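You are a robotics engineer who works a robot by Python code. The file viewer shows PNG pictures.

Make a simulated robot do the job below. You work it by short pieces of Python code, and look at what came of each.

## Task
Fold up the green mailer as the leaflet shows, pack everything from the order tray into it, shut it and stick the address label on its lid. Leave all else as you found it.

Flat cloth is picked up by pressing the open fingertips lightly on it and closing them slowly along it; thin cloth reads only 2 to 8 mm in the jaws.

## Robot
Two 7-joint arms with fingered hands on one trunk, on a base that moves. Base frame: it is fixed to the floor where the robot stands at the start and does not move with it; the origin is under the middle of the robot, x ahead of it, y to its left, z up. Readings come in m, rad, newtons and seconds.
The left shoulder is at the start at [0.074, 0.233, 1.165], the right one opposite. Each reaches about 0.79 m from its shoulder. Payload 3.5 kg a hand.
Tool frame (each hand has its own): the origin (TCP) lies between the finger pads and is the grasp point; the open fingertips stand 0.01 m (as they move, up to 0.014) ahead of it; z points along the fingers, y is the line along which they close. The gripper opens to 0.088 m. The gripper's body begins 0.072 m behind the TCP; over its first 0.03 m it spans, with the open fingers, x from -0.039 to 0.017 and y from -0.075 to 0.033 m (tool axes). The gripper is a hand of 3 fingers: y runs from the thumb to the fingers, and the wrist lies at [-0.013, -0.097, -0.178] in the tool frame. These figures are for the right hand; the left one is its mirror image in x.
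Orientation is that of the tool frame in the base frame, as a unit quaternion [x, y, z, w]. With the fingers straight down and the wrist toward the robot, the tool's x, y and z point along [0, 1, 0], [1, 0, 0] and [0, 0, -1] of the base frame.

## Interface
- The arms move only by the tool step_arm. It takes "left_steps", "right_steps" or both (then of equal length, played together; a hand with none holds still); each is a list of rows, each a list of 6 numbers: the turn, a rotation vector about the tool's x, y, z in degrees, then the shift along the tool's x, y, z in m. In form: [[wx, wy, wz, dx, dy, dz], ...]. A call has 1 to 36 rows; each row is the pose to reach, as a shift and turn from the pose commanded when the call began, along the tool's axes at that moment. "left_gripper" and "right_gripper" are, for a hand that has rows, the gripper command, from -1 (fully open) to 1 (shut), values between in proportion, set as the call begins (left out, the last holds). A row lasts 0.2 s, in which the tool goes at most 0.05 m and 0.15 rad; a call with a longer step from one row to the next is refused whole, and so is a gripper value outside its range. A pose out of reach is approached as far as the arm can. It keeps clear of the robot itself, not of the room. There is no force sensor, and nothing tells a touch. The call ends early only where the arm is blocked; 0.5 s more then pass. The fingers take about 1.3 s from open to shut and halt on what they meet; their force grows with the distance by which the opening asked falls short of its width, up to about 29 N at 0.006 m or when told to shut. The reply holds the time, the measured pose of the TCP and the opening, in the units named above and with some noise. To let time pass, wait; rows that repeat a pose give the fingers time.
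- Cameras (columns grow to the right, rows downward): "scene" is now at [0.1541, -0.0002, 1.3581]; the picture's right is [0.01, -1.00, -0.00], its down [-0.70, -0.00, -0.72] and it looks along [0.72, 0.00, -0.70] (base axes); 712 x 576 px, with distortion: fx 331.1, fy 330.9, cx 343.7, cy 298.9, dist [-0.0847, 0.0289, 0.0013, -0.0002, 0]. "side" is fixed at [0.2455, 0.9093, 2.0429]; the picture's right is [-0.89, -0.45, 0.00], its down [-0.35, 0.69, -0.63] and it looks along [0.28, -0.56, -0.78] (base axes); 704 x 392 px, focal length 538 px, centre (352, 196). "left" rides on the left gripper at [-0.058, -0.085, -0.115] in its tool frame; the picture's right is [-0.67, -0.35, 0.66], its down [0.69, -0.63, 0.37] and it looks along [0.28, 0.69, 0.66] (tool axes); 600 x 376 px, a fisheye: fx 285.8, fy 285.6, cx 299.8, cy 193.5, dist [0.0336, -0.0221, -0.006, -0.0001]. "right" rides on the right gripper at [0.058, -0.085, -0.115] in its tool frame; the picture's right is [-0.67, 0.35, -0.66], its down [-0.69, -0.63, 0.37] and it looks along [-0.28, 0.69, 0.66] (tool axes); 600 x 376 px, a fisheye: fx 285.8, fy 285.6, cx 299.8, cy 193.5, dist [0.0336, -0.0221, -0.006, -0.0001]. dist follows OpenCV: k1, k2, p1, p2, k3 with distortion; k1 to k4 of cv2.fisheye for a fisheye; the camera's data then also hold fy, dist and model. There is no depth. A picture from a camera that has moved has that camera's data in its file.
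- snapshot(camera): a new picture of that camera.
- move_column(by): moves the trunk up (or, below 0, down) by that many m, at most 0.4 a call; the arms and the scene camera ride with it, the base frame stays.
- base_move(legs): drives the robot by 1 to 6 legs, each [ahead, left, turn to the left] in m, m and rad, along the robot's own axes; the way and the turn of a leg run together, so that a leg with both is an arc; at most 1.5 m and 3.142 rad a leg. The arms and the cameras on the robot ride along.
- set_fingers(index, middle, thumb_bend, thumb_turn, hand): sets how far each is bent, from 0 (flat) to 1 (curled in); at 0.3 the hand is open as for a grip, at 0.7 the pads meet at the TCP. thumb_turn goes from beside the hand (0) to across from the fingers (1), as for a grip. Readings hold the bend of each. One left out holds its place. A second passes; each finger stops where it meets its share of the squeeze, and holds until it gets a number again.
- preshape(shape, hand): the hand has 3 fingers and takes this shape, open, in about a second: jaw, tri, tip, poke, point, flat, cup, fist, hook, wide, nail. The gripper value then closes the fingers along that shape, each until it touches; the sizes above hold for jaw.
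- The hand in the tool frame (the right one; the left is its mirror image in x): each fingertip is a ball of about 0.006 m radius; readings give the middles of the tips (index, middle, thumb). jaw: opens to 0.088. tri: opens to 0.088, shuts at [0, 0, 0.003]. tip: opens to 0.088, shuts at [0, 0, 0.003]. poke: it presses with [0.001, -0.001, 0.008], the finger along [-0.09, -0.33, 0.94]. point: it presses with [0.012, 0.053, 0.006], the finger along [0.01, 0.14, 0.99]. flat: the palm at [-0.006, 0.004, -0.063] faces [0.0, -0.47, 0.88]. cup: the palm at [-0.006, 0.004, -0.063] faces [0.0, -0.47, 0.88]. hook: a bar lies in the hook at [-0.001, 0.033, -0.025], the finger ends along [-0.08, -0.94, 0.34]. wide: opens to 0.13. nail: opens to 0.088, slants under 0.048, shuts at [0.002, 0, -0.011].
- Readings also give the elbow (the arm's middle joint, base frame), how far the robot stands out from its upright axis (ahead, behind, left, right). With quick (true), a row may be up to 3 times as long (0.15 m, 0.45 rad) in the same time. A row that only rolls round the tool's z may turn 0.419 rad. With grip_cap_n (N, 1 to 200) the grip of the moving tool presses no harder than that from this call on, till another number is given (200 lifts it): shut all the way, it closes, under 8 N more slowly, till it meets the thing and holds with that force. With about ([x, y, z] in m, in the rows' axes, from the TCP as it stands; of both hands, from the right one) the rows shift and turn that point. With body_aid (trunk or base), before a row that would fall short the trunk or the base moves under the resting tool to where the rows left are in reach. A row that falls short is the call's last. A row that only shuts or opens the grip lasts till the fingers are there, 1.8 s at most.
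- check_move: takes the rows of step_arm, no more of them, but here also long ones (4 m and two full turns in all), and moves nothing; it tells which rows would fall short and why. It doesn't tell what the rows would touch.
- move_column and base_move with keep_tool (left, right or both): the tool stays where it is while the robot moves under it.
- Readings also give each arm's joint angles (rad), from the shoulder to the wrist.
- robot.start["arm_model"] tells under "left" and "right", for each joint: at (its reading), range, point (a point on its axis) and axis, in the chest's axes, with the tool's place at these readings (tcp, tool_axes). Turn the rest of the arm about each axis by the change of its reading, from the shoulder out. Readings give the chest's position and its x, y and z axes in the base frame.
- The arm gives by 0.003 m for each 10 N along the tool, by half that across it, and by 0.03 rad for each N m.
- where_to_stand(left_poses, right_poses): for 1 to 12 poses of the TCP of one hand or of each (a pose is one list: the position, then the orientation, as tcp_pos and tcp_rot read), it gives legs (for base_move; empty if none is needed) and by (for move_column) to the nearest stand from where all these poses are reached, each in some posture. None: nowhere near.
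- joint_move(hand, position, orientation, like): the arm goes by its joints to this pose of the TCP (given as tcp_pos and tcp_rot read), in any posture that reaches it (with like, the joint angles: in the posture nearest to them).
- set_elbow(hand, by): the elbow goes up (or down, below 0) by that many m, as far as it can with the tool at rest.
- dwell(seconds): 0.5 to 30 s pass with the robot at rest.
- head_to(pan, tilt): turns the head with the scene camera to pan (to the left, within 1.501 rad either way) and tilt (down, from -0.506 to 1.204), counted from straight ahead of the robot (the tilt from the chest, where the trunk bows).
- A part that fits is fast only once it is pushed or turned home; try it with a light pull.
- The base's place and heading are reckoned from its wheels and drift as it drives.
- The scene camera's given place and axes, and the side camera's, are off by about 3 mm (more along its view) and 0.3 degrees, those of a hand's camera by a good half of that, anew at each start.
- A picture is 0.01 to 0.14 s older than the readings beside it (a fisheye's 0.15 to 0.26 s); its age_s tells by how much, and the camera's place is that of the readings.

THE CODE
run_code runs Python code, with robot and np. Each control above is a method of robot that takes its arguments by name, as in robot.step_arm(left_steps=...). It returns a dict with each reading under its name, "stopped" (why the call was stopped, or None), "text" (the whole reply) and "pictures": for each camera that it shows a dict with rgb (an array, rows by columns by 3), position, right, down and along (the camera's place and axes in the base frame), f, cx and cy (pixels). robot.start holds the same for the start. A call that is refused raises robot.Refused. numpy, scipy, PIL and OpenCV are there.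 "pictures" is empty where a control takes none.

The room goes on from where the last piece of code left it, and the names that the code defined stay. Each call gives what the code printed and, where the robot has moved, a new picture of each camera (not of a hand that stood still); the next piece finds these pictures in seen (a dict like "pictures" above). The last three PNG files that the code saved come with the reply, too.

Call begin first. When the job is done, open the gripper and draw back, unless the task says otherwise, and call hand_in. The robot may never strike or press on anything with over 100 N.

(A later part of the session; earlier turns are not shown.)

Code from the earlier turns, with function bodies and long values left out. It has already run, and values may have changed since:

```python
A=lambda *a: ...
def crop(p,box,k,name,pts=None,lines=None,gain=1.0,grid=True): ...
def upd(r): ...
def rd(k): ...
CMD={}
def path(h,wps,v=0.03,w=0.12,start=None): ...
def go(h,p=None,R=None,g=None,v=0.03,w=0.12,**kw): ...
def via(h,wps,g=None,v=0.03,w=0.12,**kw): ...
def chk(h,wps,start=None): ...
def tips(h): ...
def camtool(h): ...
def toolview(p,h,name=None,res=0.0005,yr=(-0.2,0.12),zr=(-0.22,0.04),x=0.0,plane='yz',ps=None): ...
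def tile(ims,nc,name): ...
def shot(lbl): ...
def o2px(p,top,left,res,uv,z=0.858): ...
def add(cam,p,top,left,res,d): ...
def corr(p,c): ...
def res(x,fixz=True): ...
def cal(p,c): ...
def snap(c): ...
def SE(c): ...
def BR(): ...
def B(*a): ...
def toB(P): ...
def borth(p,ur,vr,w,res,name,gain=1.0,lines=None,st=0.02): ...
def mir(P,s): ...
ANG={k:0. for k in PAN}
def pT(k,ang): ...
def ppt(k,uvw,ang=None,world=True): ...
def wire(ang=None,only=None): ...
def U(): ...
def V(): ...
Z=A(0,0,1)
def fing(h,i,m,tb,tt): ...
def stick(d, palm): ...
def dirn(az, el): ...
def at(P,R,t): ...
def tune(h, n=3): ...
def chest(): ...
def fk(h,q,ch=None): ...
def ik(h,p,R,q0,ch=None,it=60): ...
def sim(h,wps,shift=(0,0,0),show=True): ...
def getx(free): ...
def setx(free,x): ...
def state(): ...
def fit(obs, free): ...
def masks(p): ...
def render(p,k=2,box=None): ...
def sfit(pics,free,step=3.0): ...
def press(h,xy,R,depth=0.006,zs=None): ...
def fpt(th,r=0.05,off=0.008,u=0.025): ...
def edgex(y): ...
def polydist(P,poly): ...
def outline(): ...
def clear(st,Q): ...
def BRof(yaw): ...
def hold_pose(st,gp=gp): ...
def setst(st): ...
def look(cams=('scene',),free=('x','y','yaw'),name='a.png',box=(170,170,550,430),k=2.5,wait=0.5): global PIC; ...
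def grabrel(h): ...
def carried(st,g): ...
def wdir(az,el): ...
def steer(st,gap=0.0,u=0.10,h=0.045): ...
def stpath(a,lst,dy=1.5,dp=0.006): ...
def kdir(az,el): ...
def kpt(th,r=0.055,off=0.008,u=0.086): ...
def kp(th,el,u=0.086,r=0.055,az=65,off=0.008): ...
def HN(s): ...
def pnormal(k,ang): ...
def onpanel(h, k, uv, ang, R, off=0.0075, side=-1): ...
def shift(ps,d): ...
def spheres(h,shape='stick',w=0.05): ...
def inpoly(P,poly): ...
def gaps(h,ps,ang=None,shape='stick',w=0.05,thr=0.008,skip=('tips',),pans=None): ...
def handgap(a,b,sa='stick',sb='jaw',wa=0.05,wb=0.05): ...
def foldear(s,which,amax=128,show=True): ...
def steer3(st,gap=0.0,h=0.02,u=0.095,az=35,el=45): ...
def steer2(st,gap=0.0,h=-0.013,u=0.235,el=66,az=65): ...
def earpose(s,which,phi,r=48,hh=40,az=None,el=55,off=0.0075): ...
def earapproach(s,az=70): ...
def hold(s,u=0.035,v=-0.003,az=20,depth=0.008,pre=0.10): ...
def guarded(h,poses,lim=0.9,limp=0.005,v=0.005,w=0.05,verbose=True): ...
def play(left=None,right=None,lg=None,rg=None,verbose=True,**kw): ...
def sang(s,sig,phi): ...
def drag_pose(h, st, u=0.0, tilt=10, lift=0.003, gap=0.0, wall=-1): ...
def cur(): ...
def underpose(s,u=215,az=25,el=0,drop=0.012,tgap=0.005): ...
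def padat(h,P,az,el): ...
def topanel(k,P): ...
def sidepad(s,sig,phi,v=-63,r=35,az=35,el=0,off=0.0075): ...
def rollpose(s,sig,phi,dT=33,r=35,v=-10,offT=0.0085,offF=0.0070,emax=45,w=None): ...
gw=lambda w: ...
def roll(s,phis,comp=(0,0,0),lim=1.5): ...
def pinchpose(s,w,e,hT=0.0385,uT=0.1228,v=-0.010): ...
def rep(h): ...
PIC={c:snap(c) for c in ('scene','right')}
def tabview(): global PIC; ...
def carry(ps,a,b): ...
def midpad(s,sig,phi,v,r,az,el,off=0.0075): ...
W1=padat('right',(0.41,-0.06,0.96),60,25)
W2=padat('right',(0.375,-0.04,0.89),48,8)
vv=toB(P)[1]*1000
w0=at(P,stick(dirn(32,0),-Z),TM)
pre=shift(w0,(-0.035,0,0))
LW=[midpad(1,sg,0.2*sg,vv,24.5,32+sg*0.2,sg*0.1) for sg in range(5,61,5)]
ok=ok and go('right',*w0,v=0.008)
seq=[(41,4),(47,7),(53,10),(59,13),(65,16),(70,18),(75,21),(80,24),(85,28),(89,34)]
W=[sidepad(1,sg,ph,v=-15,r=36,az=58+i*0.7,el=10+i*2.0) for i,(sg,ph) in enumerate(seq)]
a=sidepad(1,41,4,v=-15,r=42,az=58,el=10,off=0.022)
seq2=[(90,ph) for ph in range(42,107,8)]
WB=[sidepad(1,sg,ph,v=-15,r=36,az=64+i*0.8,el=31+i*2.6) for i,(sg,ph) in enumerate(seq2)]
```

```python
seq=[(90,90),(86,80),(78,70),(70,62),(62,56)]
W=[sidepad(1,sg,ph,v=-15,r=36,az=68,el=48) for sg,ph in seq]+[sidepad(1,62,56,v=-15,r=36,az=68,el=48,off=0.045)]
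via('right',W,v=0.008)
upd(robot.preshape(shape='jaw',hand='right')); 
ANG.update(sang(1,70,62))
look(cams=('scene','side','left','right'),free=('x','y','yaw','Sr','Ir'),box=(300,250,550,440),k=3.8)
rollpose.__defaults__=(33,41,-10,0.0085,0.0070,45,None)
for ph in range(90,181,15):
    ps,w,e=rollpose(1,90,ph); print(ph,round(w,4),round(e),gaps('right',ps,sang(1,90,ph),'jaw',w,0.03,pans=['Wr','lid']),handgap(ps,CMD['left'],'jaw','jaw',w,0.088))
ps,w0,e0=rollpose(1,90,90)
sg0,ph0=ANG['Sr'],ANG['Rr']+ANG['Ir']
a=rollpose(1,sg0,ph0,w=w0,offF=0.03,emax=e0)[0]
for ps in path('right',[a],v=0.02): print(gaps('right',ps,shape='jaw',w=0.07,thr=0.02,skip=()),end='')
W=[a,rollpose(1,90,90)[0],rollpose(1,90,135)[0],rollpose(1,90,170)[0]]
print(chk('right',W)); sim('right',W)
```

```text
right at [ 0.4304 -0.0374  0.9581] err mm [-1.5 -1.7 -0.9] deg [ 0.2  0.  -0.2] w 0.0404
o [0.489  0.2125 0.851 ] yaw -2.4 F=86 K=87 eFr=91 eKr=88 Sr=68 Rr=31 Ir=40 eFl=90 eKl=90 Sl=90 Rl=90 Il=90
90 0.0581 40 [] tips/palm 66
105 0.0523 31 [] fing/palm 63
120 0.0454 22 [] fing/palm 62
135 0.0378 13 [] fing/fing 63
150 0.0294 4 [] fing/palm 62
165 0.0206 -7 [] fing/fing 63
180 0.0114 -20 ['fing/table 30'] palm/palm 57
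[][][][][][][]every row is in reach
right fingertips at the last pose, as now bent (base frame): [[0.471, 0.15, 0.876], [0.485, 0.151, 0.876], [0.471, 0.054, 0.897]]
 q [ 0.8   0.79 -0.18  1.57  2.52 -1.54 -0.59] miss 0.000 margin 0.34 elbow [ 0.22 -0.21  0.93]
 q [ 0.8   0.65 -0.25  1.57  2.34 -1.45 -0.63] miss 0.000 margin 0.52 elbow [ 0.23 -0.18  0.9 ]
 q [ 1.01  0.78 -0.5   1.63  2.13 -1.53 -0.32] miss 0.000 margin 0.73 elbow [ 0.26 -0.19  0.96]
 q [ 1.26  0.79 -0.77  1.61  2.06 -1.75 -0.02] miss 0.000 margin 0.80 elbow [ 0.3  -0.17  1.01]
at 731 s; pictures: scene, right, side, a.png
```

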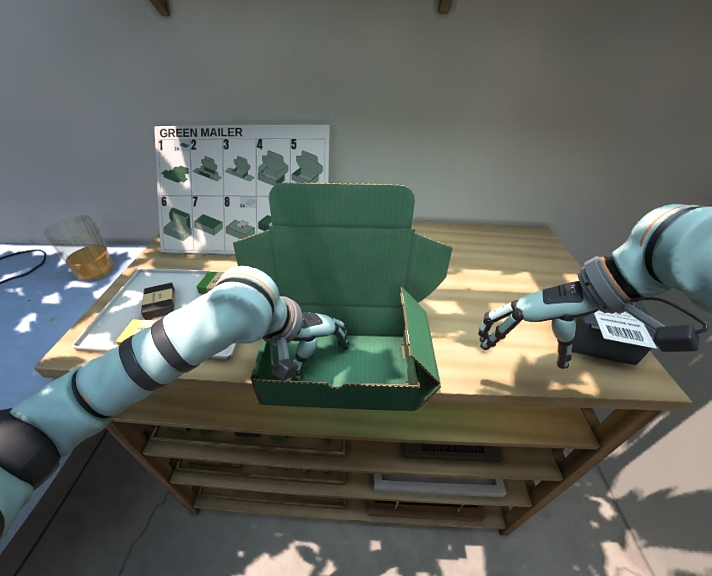

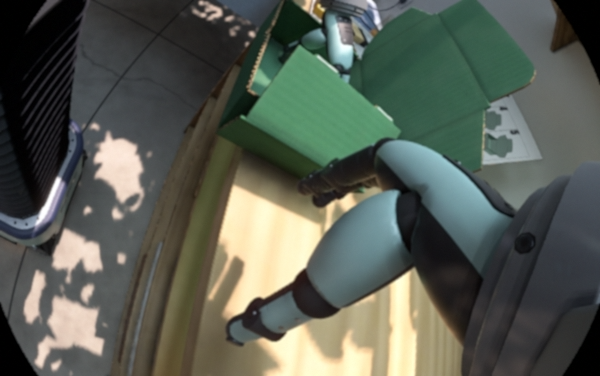

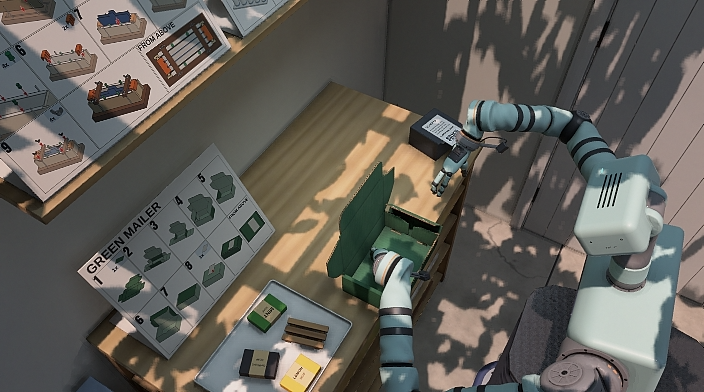

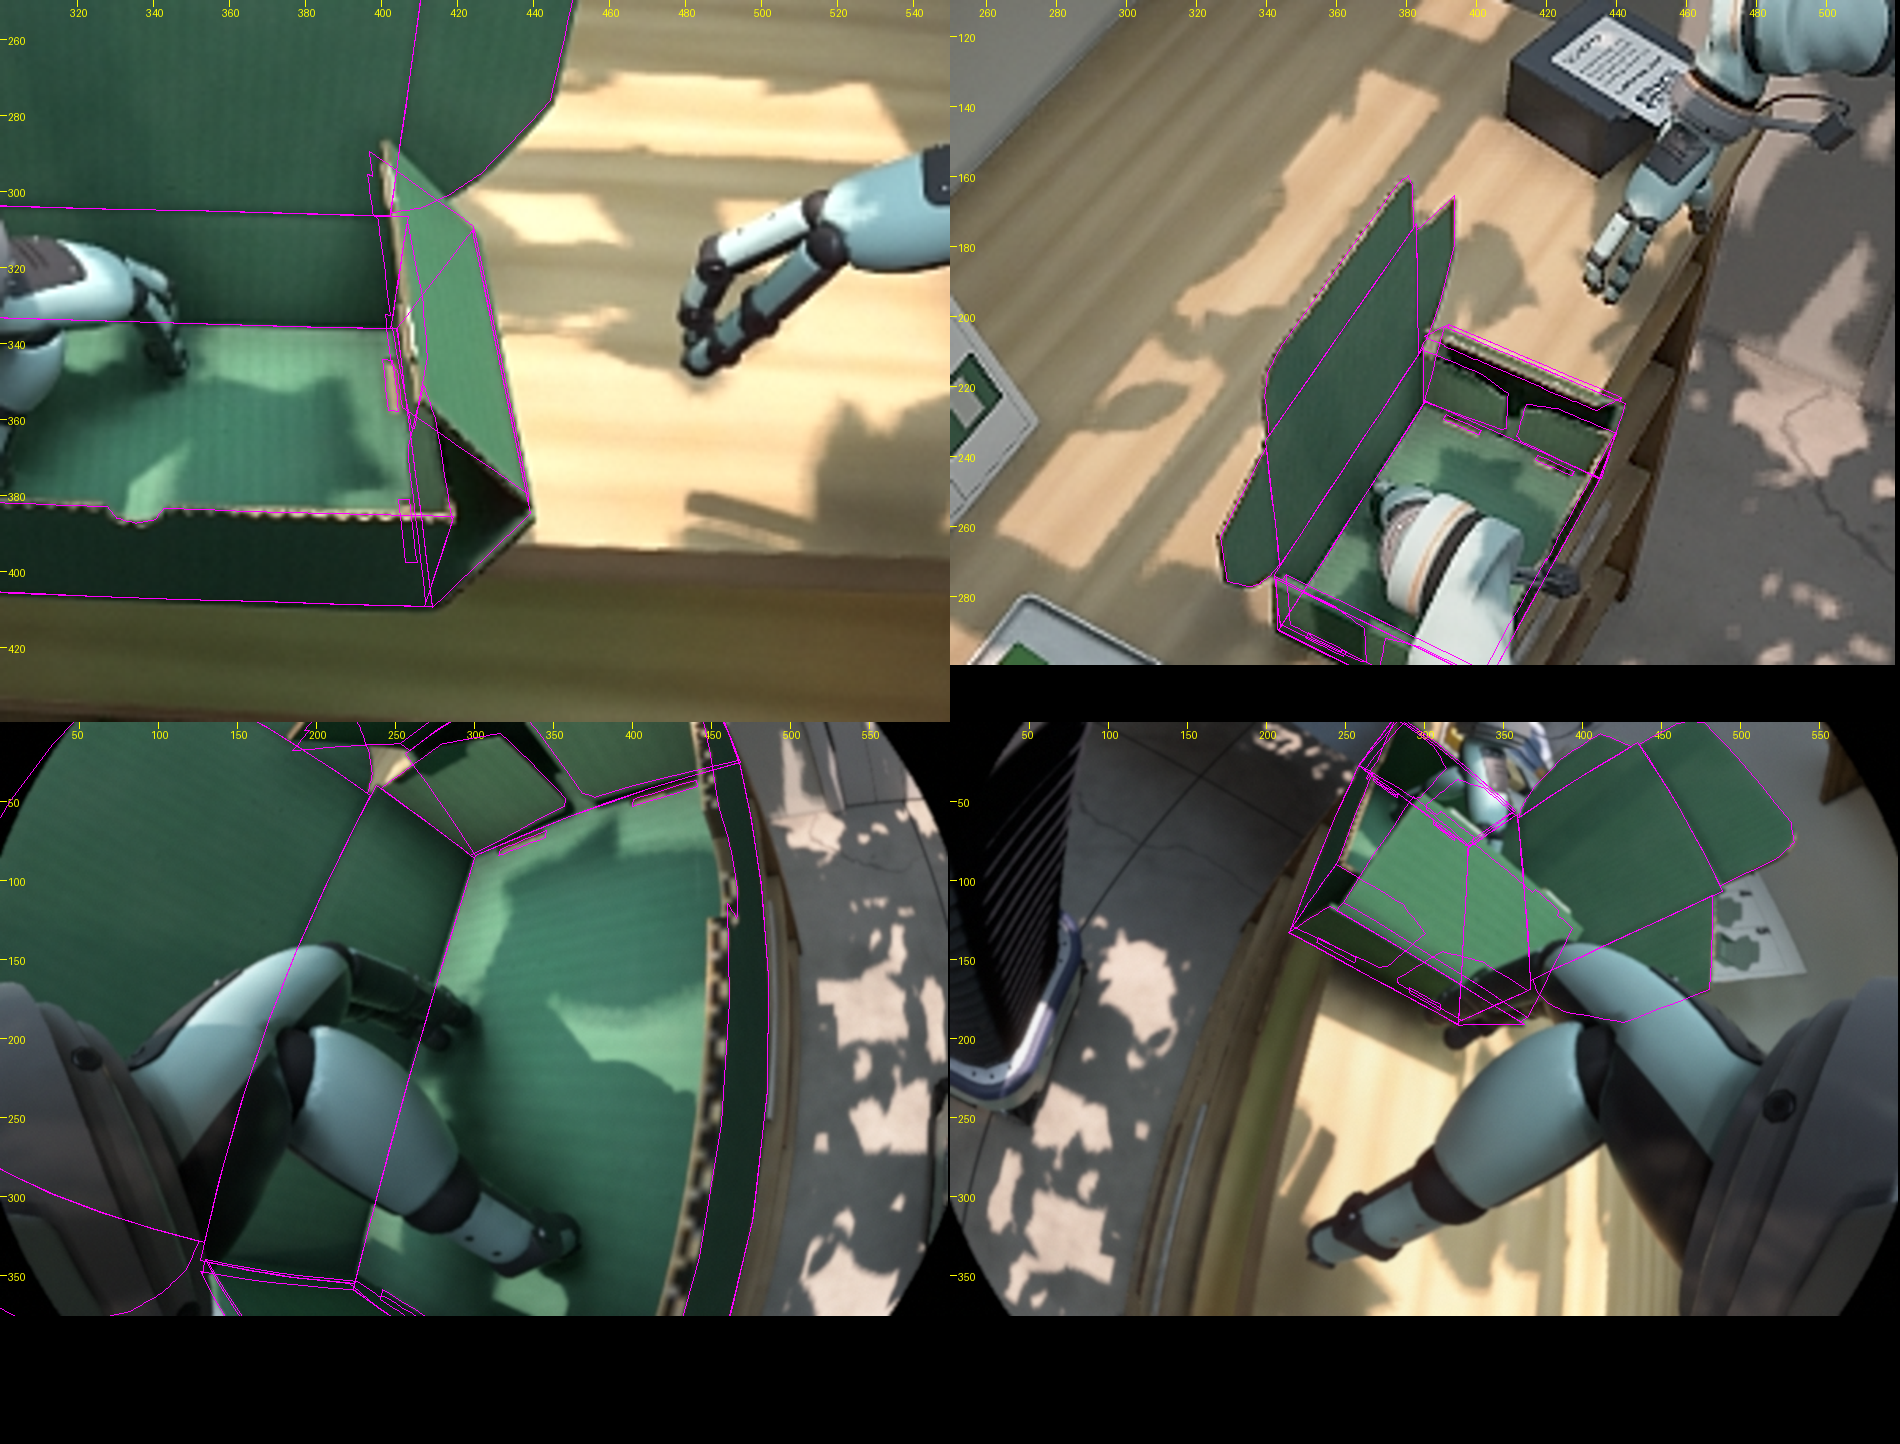

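```python
a=rollpose(1,68,63,w=w0,offF=0.03,emax=e0)[0]
seq=[(68,63),(74,68),(80,74),(85,80),(88,85),(90,90)]
W=[rollpose(1,sg,ph,w=w0,emax=e0)[0] for sg,ph in seq]
go('right',*a,g=gw(w0),v=0.02,w=0.1,grip_cap_n=200)
if guarded('right',W,lim=1.4,v=0.006):
    rep('right')
    roll(1,range(100,151,10))
look(cams=('scene','side','left','right'),free=(),box=(300,250,550,440),k=3.8); rep('right')
```

```text
right at [0.4715 0.0463 0.9539] err mm [-0.4 -1.   0.9] deg [-0.1 -0.3  0. ] w 0.0565
0 [-1.4  0.7  0.5] [-0.2 -0.3 -0.1] | 1 [-0.7 -0.1 -0.2] [-0.1 -0.3 -0.2] | 2 [-1.8 -0.9  1.5] [-0.1 -0.3 -0.2] | 3 [-0.2 -1.3 -0.2] [-0.1 -0.3 -0.2] | 4 [ 0.7  0.3 -0.2] [-0.1 -0.3  0. ] | 5 [-0.  -0.8  0.2] [-0.1 -0.3 -0.2] | 
right w 0.0569 [-0.  -0.8  0.2] [-0.1 -0.3 -0.2] [[71.1, -15.1, 81.7], [71.3, 0.0, 81.2], [127.0, -9.6, 36.2]] [0.44, 0.43, 0.45, 0.99]
100 w 0.0542/0.0543 [-0.4  0.1  0.5] [-0.1 -0.1 -0.1] [[69.6, -17.2, 73.8], [125.5, -9.9, 37.3]]
110 w 0.0515/0.0501 [-0.4  0.6  1.3] [ 0.2  0.2 -0.2] [[69.5, -16.1, 66.1], [124.4, -10.9, 37.1]]
120 w 0.0415/0.0454 [-0.9  0.2  1.1] [ 0.2 -0.3 -0.2] [[72.6, -15.8, 59.2], [122.3, -10.5, 39.4]]
130 w 0.0381/0.0404 [-1.4 -0.3  2.3] [ 0.2  0.1 -0.2] [[76.7, -16.6, 53.9], [122.8, -11.8, 40.2]]
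140 w 0.0345/0.0351 [-1.1  0.4  0.8] [-0.2 -0.2 -0.1] [[78.3, -16.0, 46.1], [122.9, -10.6, 39.6]]
150 w 0.0291/0.0294 [-1.1  1.   0.6] [ 0.1 -0.  -0.1] [[83.8, -15.9, 41.1], [120.9, -10.9, 39.3]]
right w 0.0281 [-0.4  0.5  2.6] [ 0.1 -0.  -0.1] [[83.7, -15.1, 42.2], [84.1, -1.2, 41.8], [123.0, -10.5, 40.2]] [0.58, 0.57, 0.58, 1.0]
at 749 s; pictures: scene, right, side, a.png
```

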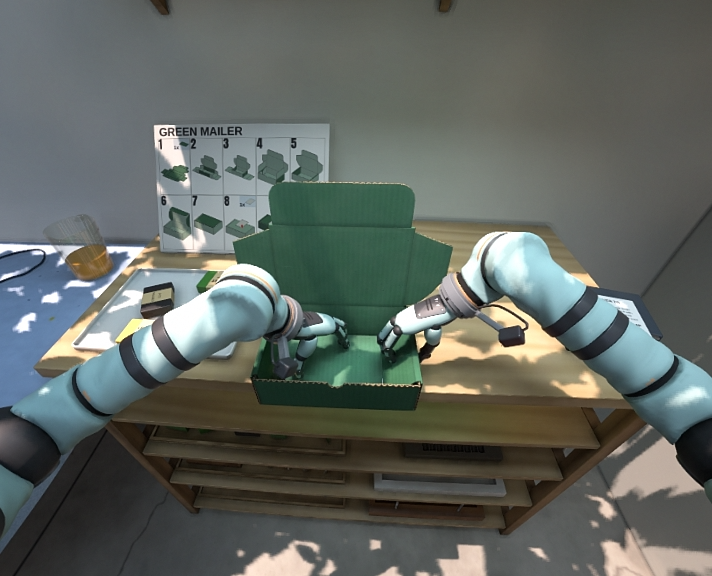

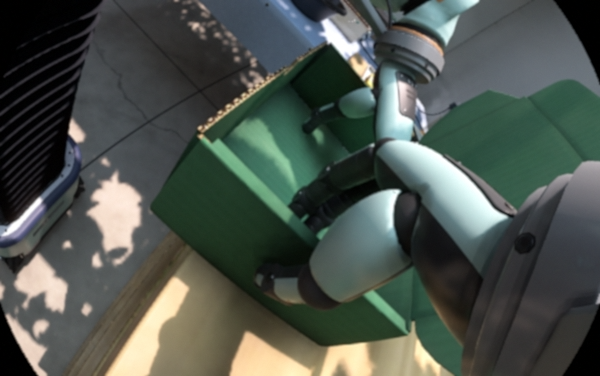

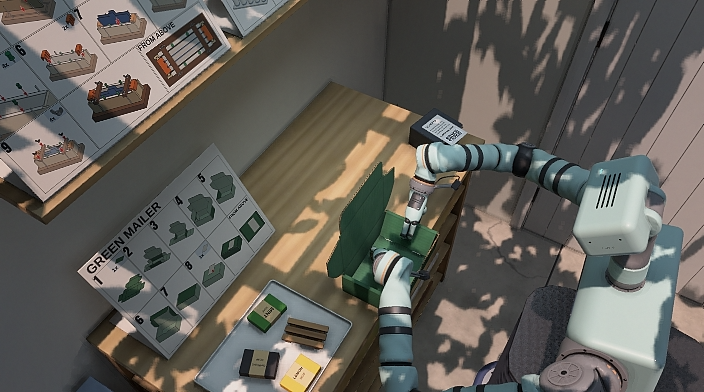

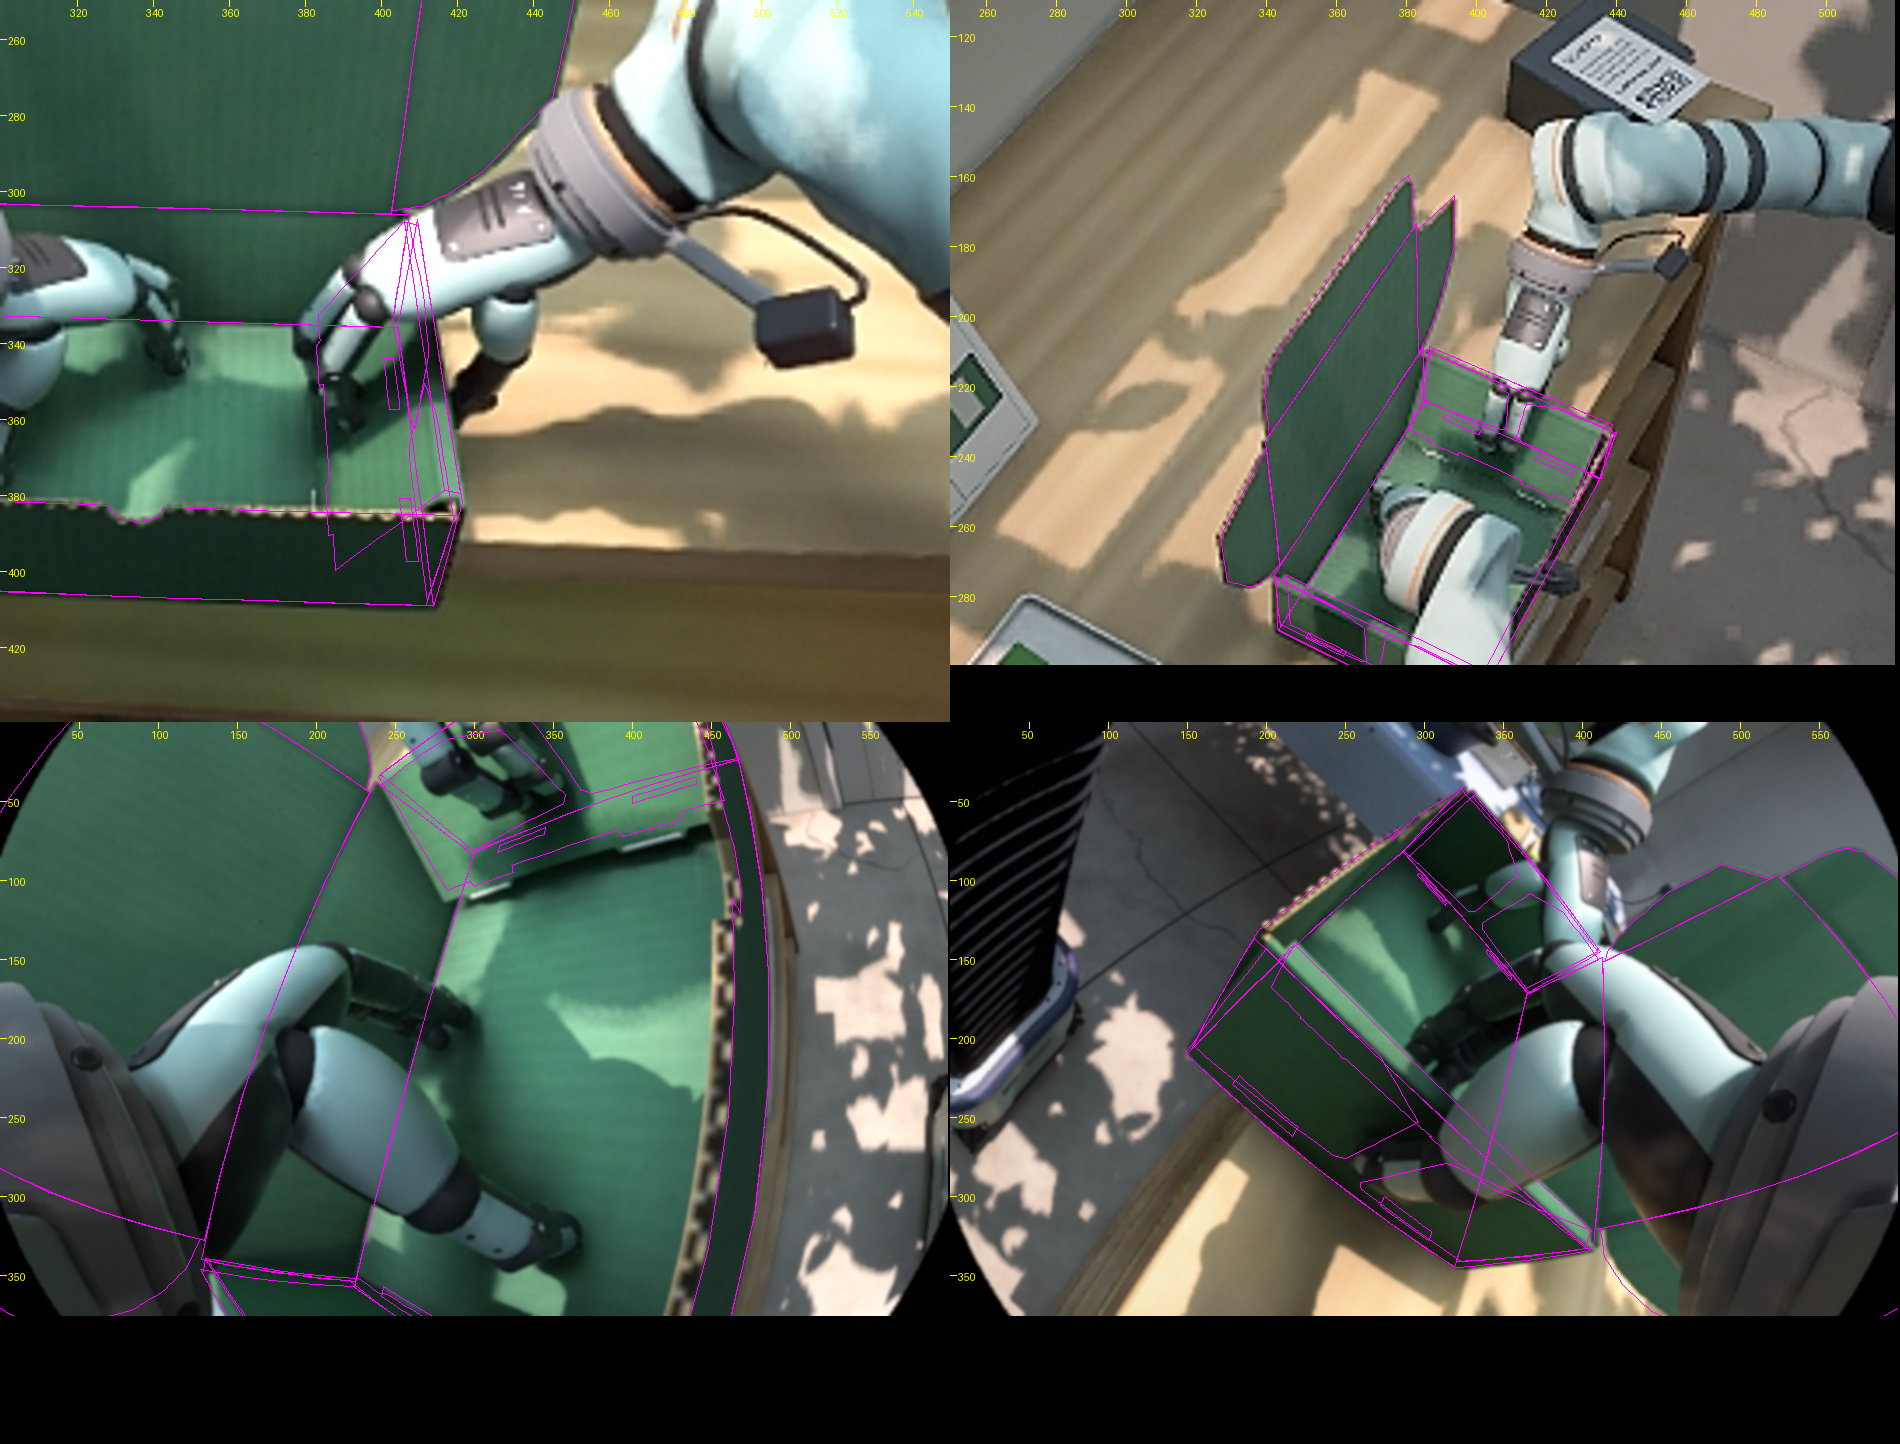

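```python
def tabview(c='left',box=(220,0,460,140),sb=(360,290,460,410)):
    global PIC
    PIC={k:snap(k) for k in ('scene',c)}
    L=wire(only=['base'])
    ims=[crop(PIC[c],box,5,None,gain=1.6,lines=L),crop(PIC['scene'],sb,6,None,gain=1.4)]
    tile(ims,1,'b.png')
for w,e,g in((0.0235,1,gw(0.0225)),(0.0185,3,gw(0.0165)),(0.0135,9,gw(0.010)),(0.009,15,1)):
    ps=pinchpose(1,w,e,hT=0.0375,uT=0.1235); go('right',ps[0],ps[1],g=g,v=0.002,w=0.035,verbose=False); upd(robot.dwell(seconds=0.5)); rep('right')
tabview()
```

```text
right w 0.0215 [-0.5 -0.6  1.1] [-0.1 -0.1 -0.1] [[91.2, -15.7, 39.1], [90.1, -1.6, 39.1], [121.9, -10.3, 39.5]] [0.62, 0.61, 0.6, 1.0]
right w 0.0187 [-1.2  0.1  1.8] [-0.2 -0.  -0.1] [[94.2, -16.2, 41.6], [93.1, -2.4, 40.4], [122.6, -11.6, 40.7]] [0.63, 0.62, 0.62, 1.0]
right w 0.0145 [-1.   0.   0.5] [ 0.1 -0.1 -0.3] [[96.4, -14.9, 42.2], [97.4, -1.0, 41.9], [123.1, -10.9, 39.1]] [0.63, 0.62, 0.63, 1.0]
right w 0.0126 [-0.   0.8 -0.3] [-0.4 -0.   0.1] [[100.3, -15.6, 42.6], [98.7, -2.6, 43.1], [123.4, -9.7, 38.5]] [0.64, 0.63, 0.65, 1.0]
at 758 s; pictures: scene, right, side, b.png
```

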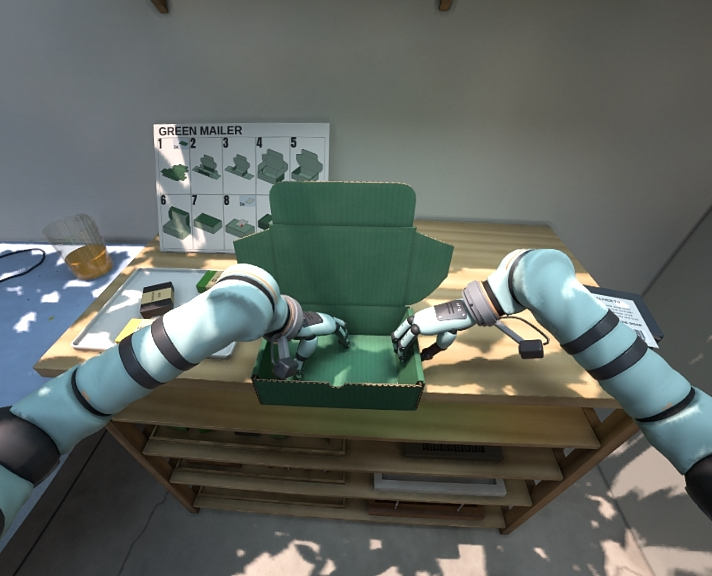

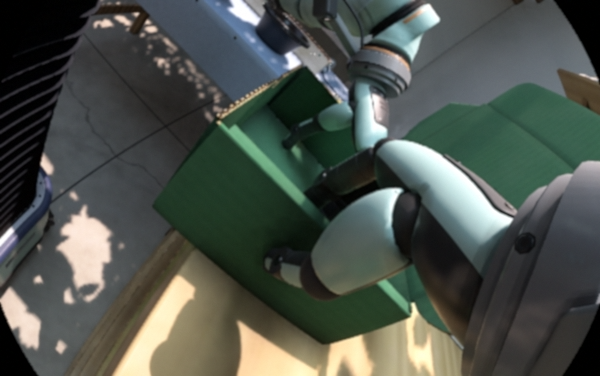

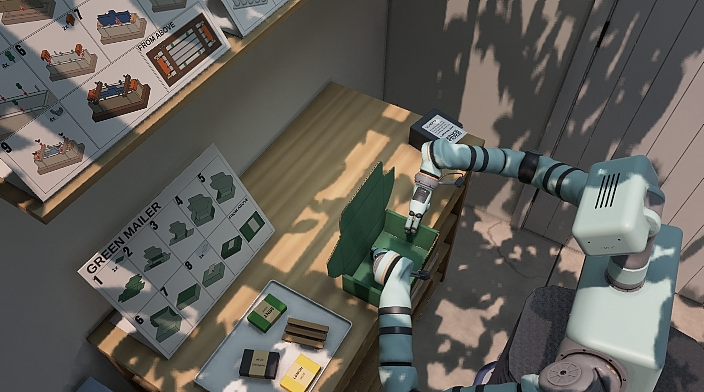

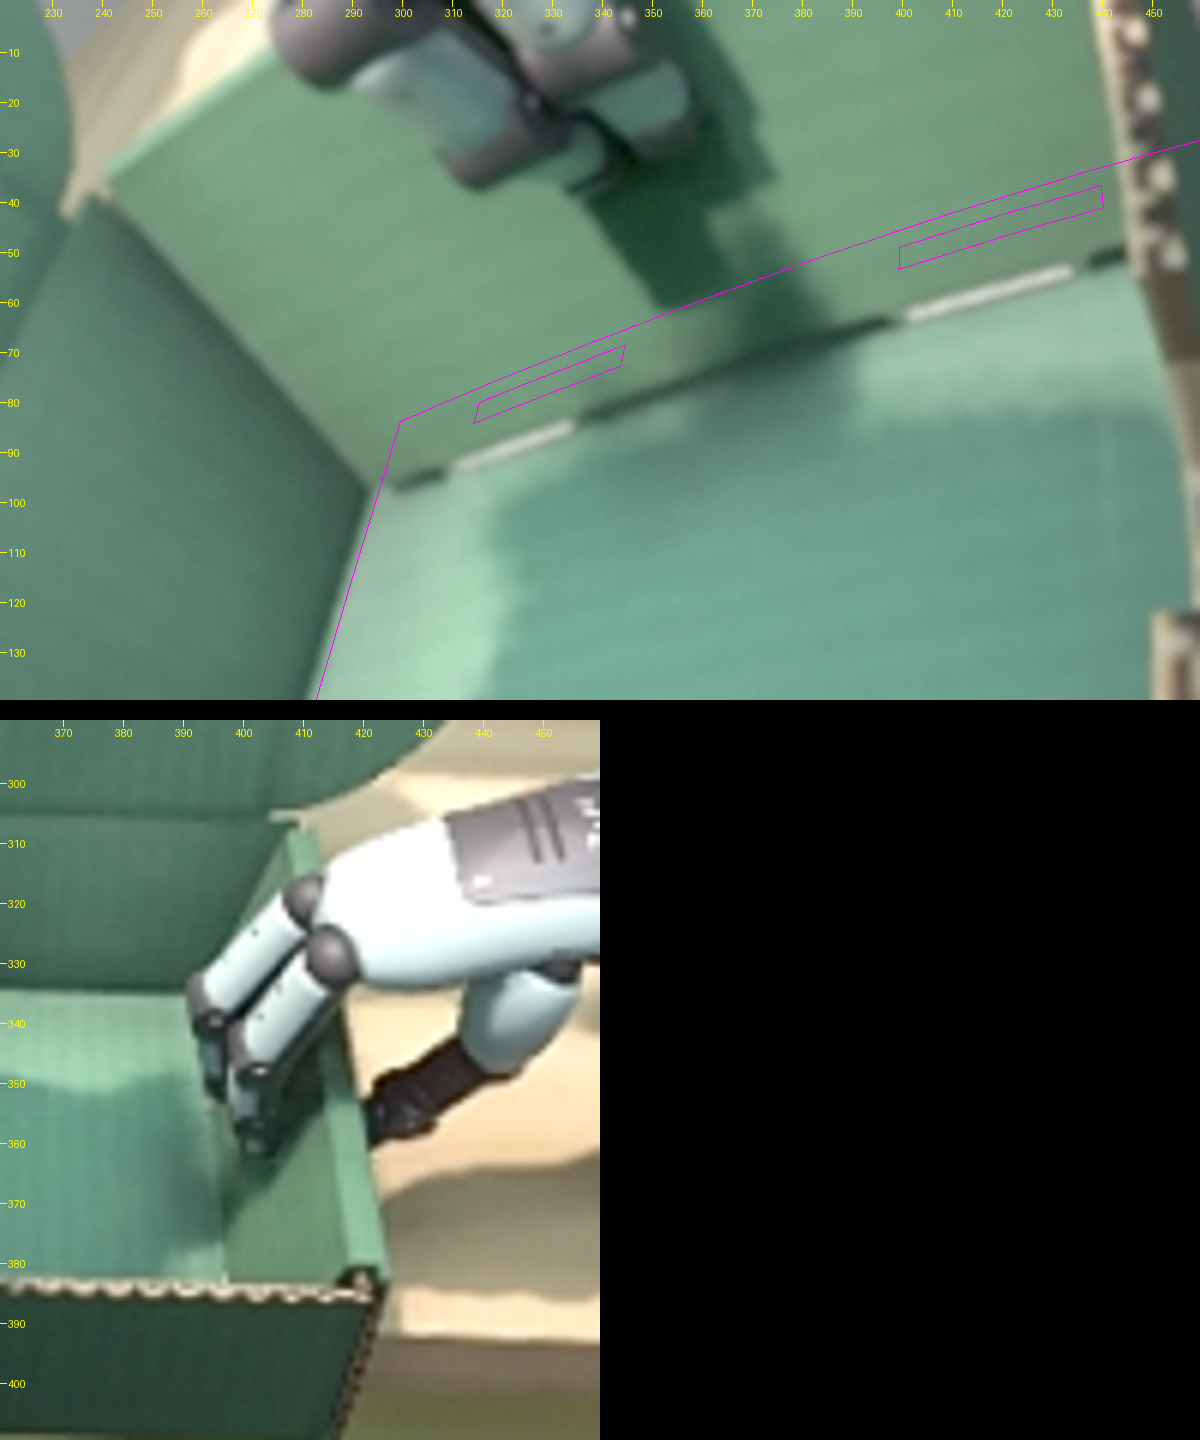

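```python
for w,e in ((0.008,19),(0.007,23)):
    ps=pinchpose(1,w,e,hT=0.0385,uT=0.1215); go('right',ps[0],ps[1],g=1,v=0.002,w=0.03,verbose=False); upd(robot.dwell(seconds=0.8)); rep('right')
tabview()
```

```text
right w 0.0100 [-0.8  0.2  0.8] [-0.5 -0.2  0.1] [[104.8, -15.9, 46.3], [103.7, -0.2, 46.1], [120.7, -10.8, 41.6]] [0.7, 0.69, 0.65, 1.0]
right w 0.0100 [-2.   0.1  0.4] [-0.6  0.1 -0.2] [[104.3, -16.0, 47.2], [104.9, -1.2, 47.2], [121.6, -12.1, 41.1]] [0.7, 0.68, 0.65, 1.0]
at 764 s; pictures: scene, right, side, b.png
```

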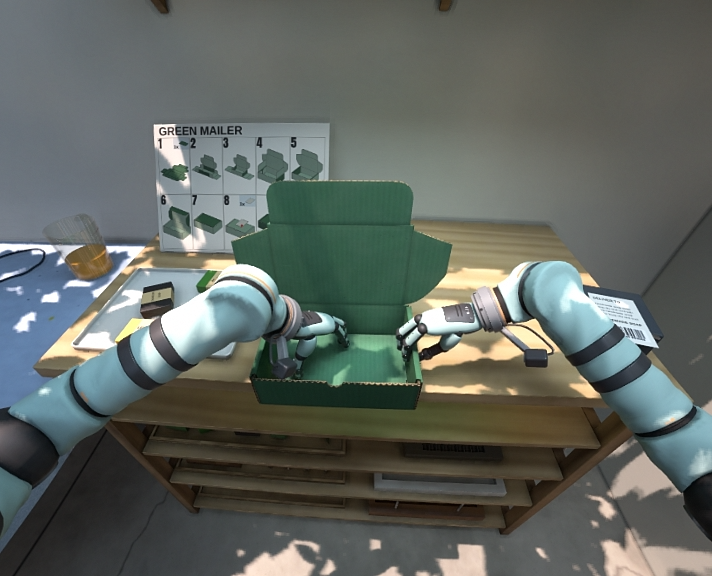

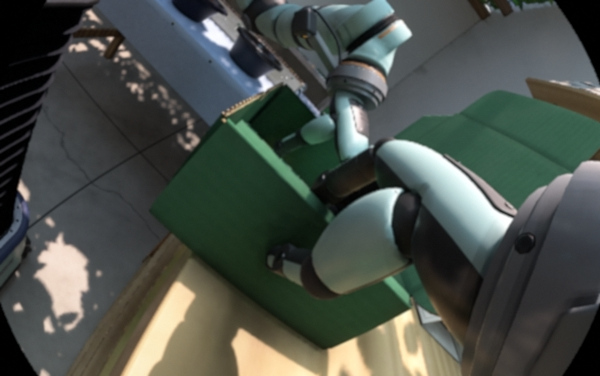

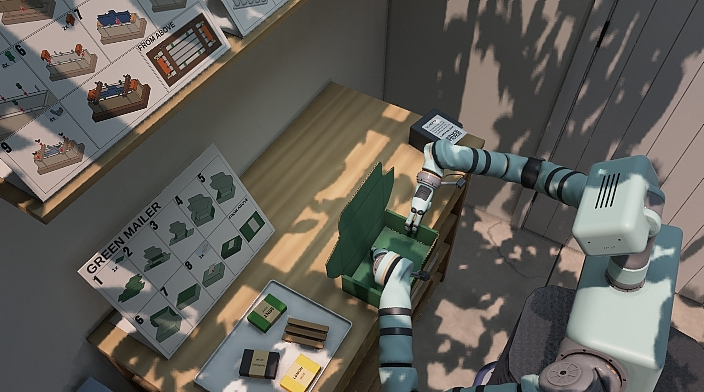

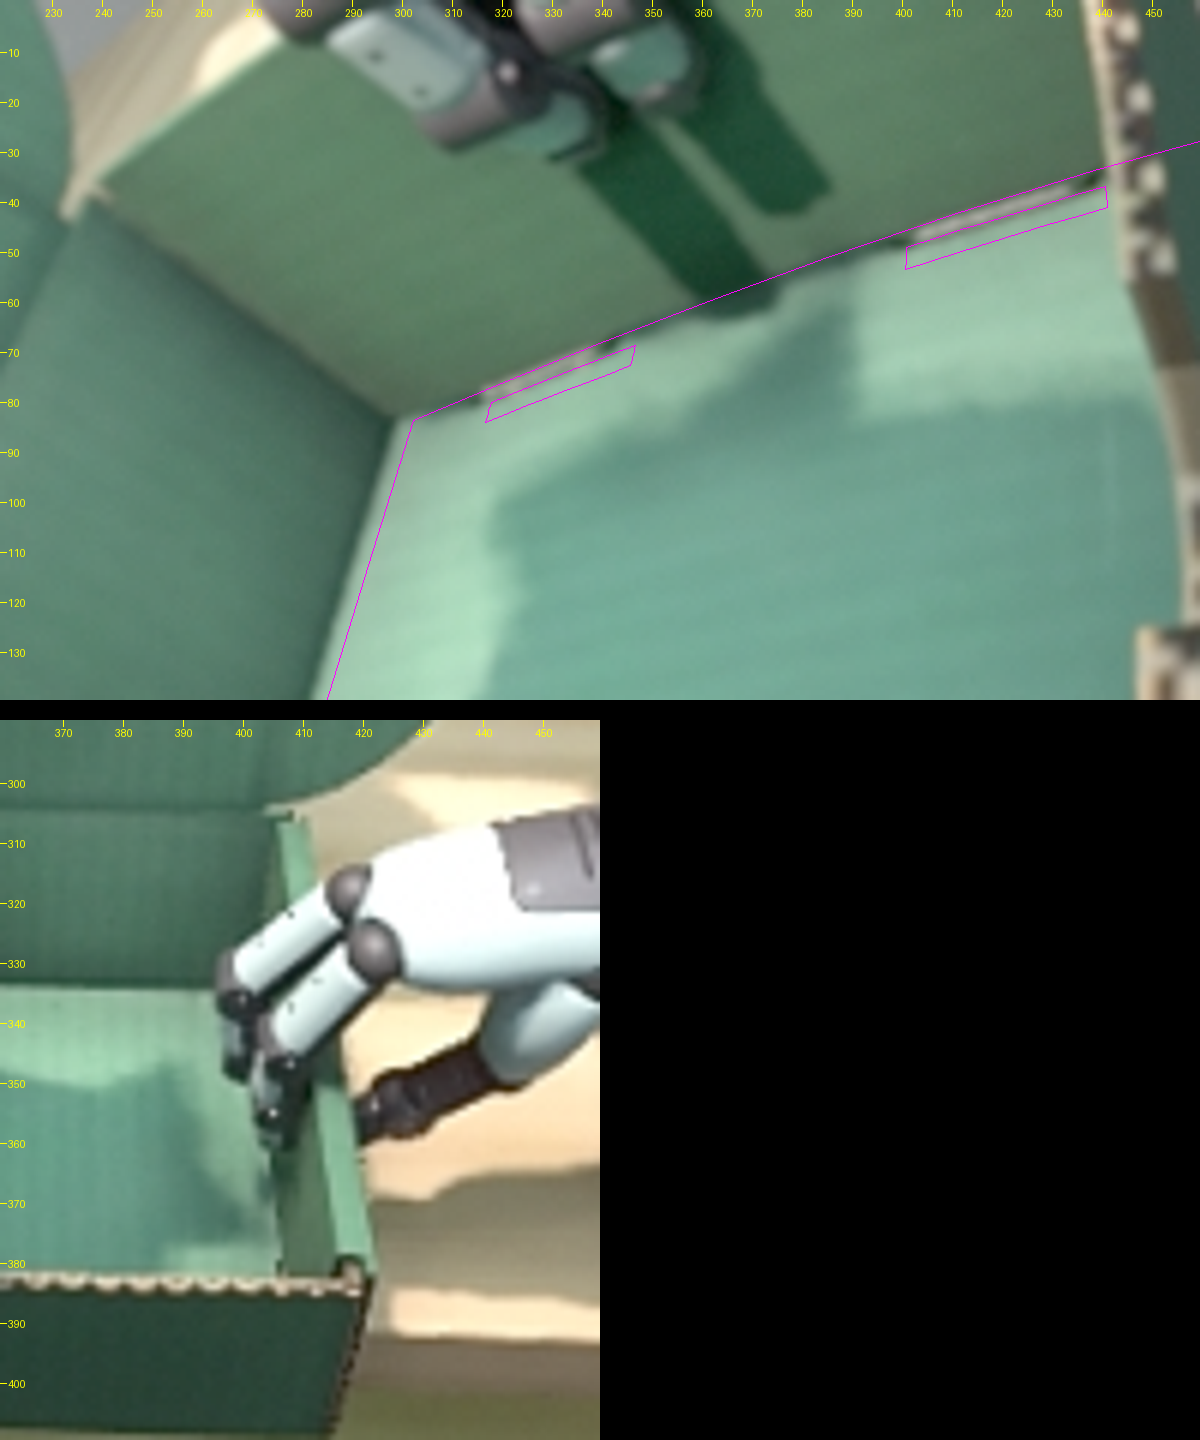

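```python
ps=pinchpose(1,0.006,9,hT=0.0372,uT=0.1222); go('right',ps[0],ps[1],g=1,v=0.002,w=0.04,verbose=False); upd(robot.dwell(seconds=0.5)); rep('right')
p1=snap('left')
p,R=CMD['right']
play(right=[(p,R)]*3,rg=gw(0.035)); upd(robot.dwell(seconds=1.0)); rep('right')
go('right',p+Z*0.075+U()*0.005,R,v=0.015)
go('right',p+Z*0.10+U()*0.07-V()*0.04,R)
ANG.update(sang(1,90,180)); ANG.update(F=86,eFr=90,eKr=90)
look(cams=('scene','side','left','right'),free=('x','y','yaw','K'),box=(200,250,450,440),k=3.8)
tile([crop(p1,(220,0,460,140),5,None,gain=1.6),crop(PIC['left'],(220,0,460,140),5,None,gain=1.6)],1,'b.png')
```

```text
right w 0.0102 [-1.   0.2  0.6] [ 0.1 -0.  -0.3] [[106.1, -14.8, 42.4], [105.8, 0.1, 42.0], [121.9, -10.0, 39.3]] [0.71, 0.7, 0.65, 1.0]
right at [0.4724 0.0998 0.8926] err mm [-1.7  0.5  0. ] deg [ 0.2 -0.  -0.2] w 0.0355
right w 0.0355 [-1.8  0.5  0.2] [ 0.2 -0.  -0.2] [[89.8, -17.0, 41.7], [89.6, -1.2, 42.5], [136.6, -12.5, 36.2]] [0.54, 0.55, 0.54, 1.0]
right at [0.4726 0.0941 0.9682] err mm [-1.3 -0.2  0.6] deg [ 0.2 -0.  -0.2] w 0.0355
right at [0.4307 0.0314 0.9953] err mm [-0.5  0.3  2.7] deg [ 0.2 -0.2 -0.5] w 0.0355
o [0.488  0.2131 0.851 ] yaw -2.8 F=86 K=87 eFr=90 eKr=90 Sr=90 Rr=90 Ir=90 eFl=90 eKl=90 Sl=90 Rl=90 Il=90
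at 775 s; pictures: scene, right, side, a.png, b.png
```

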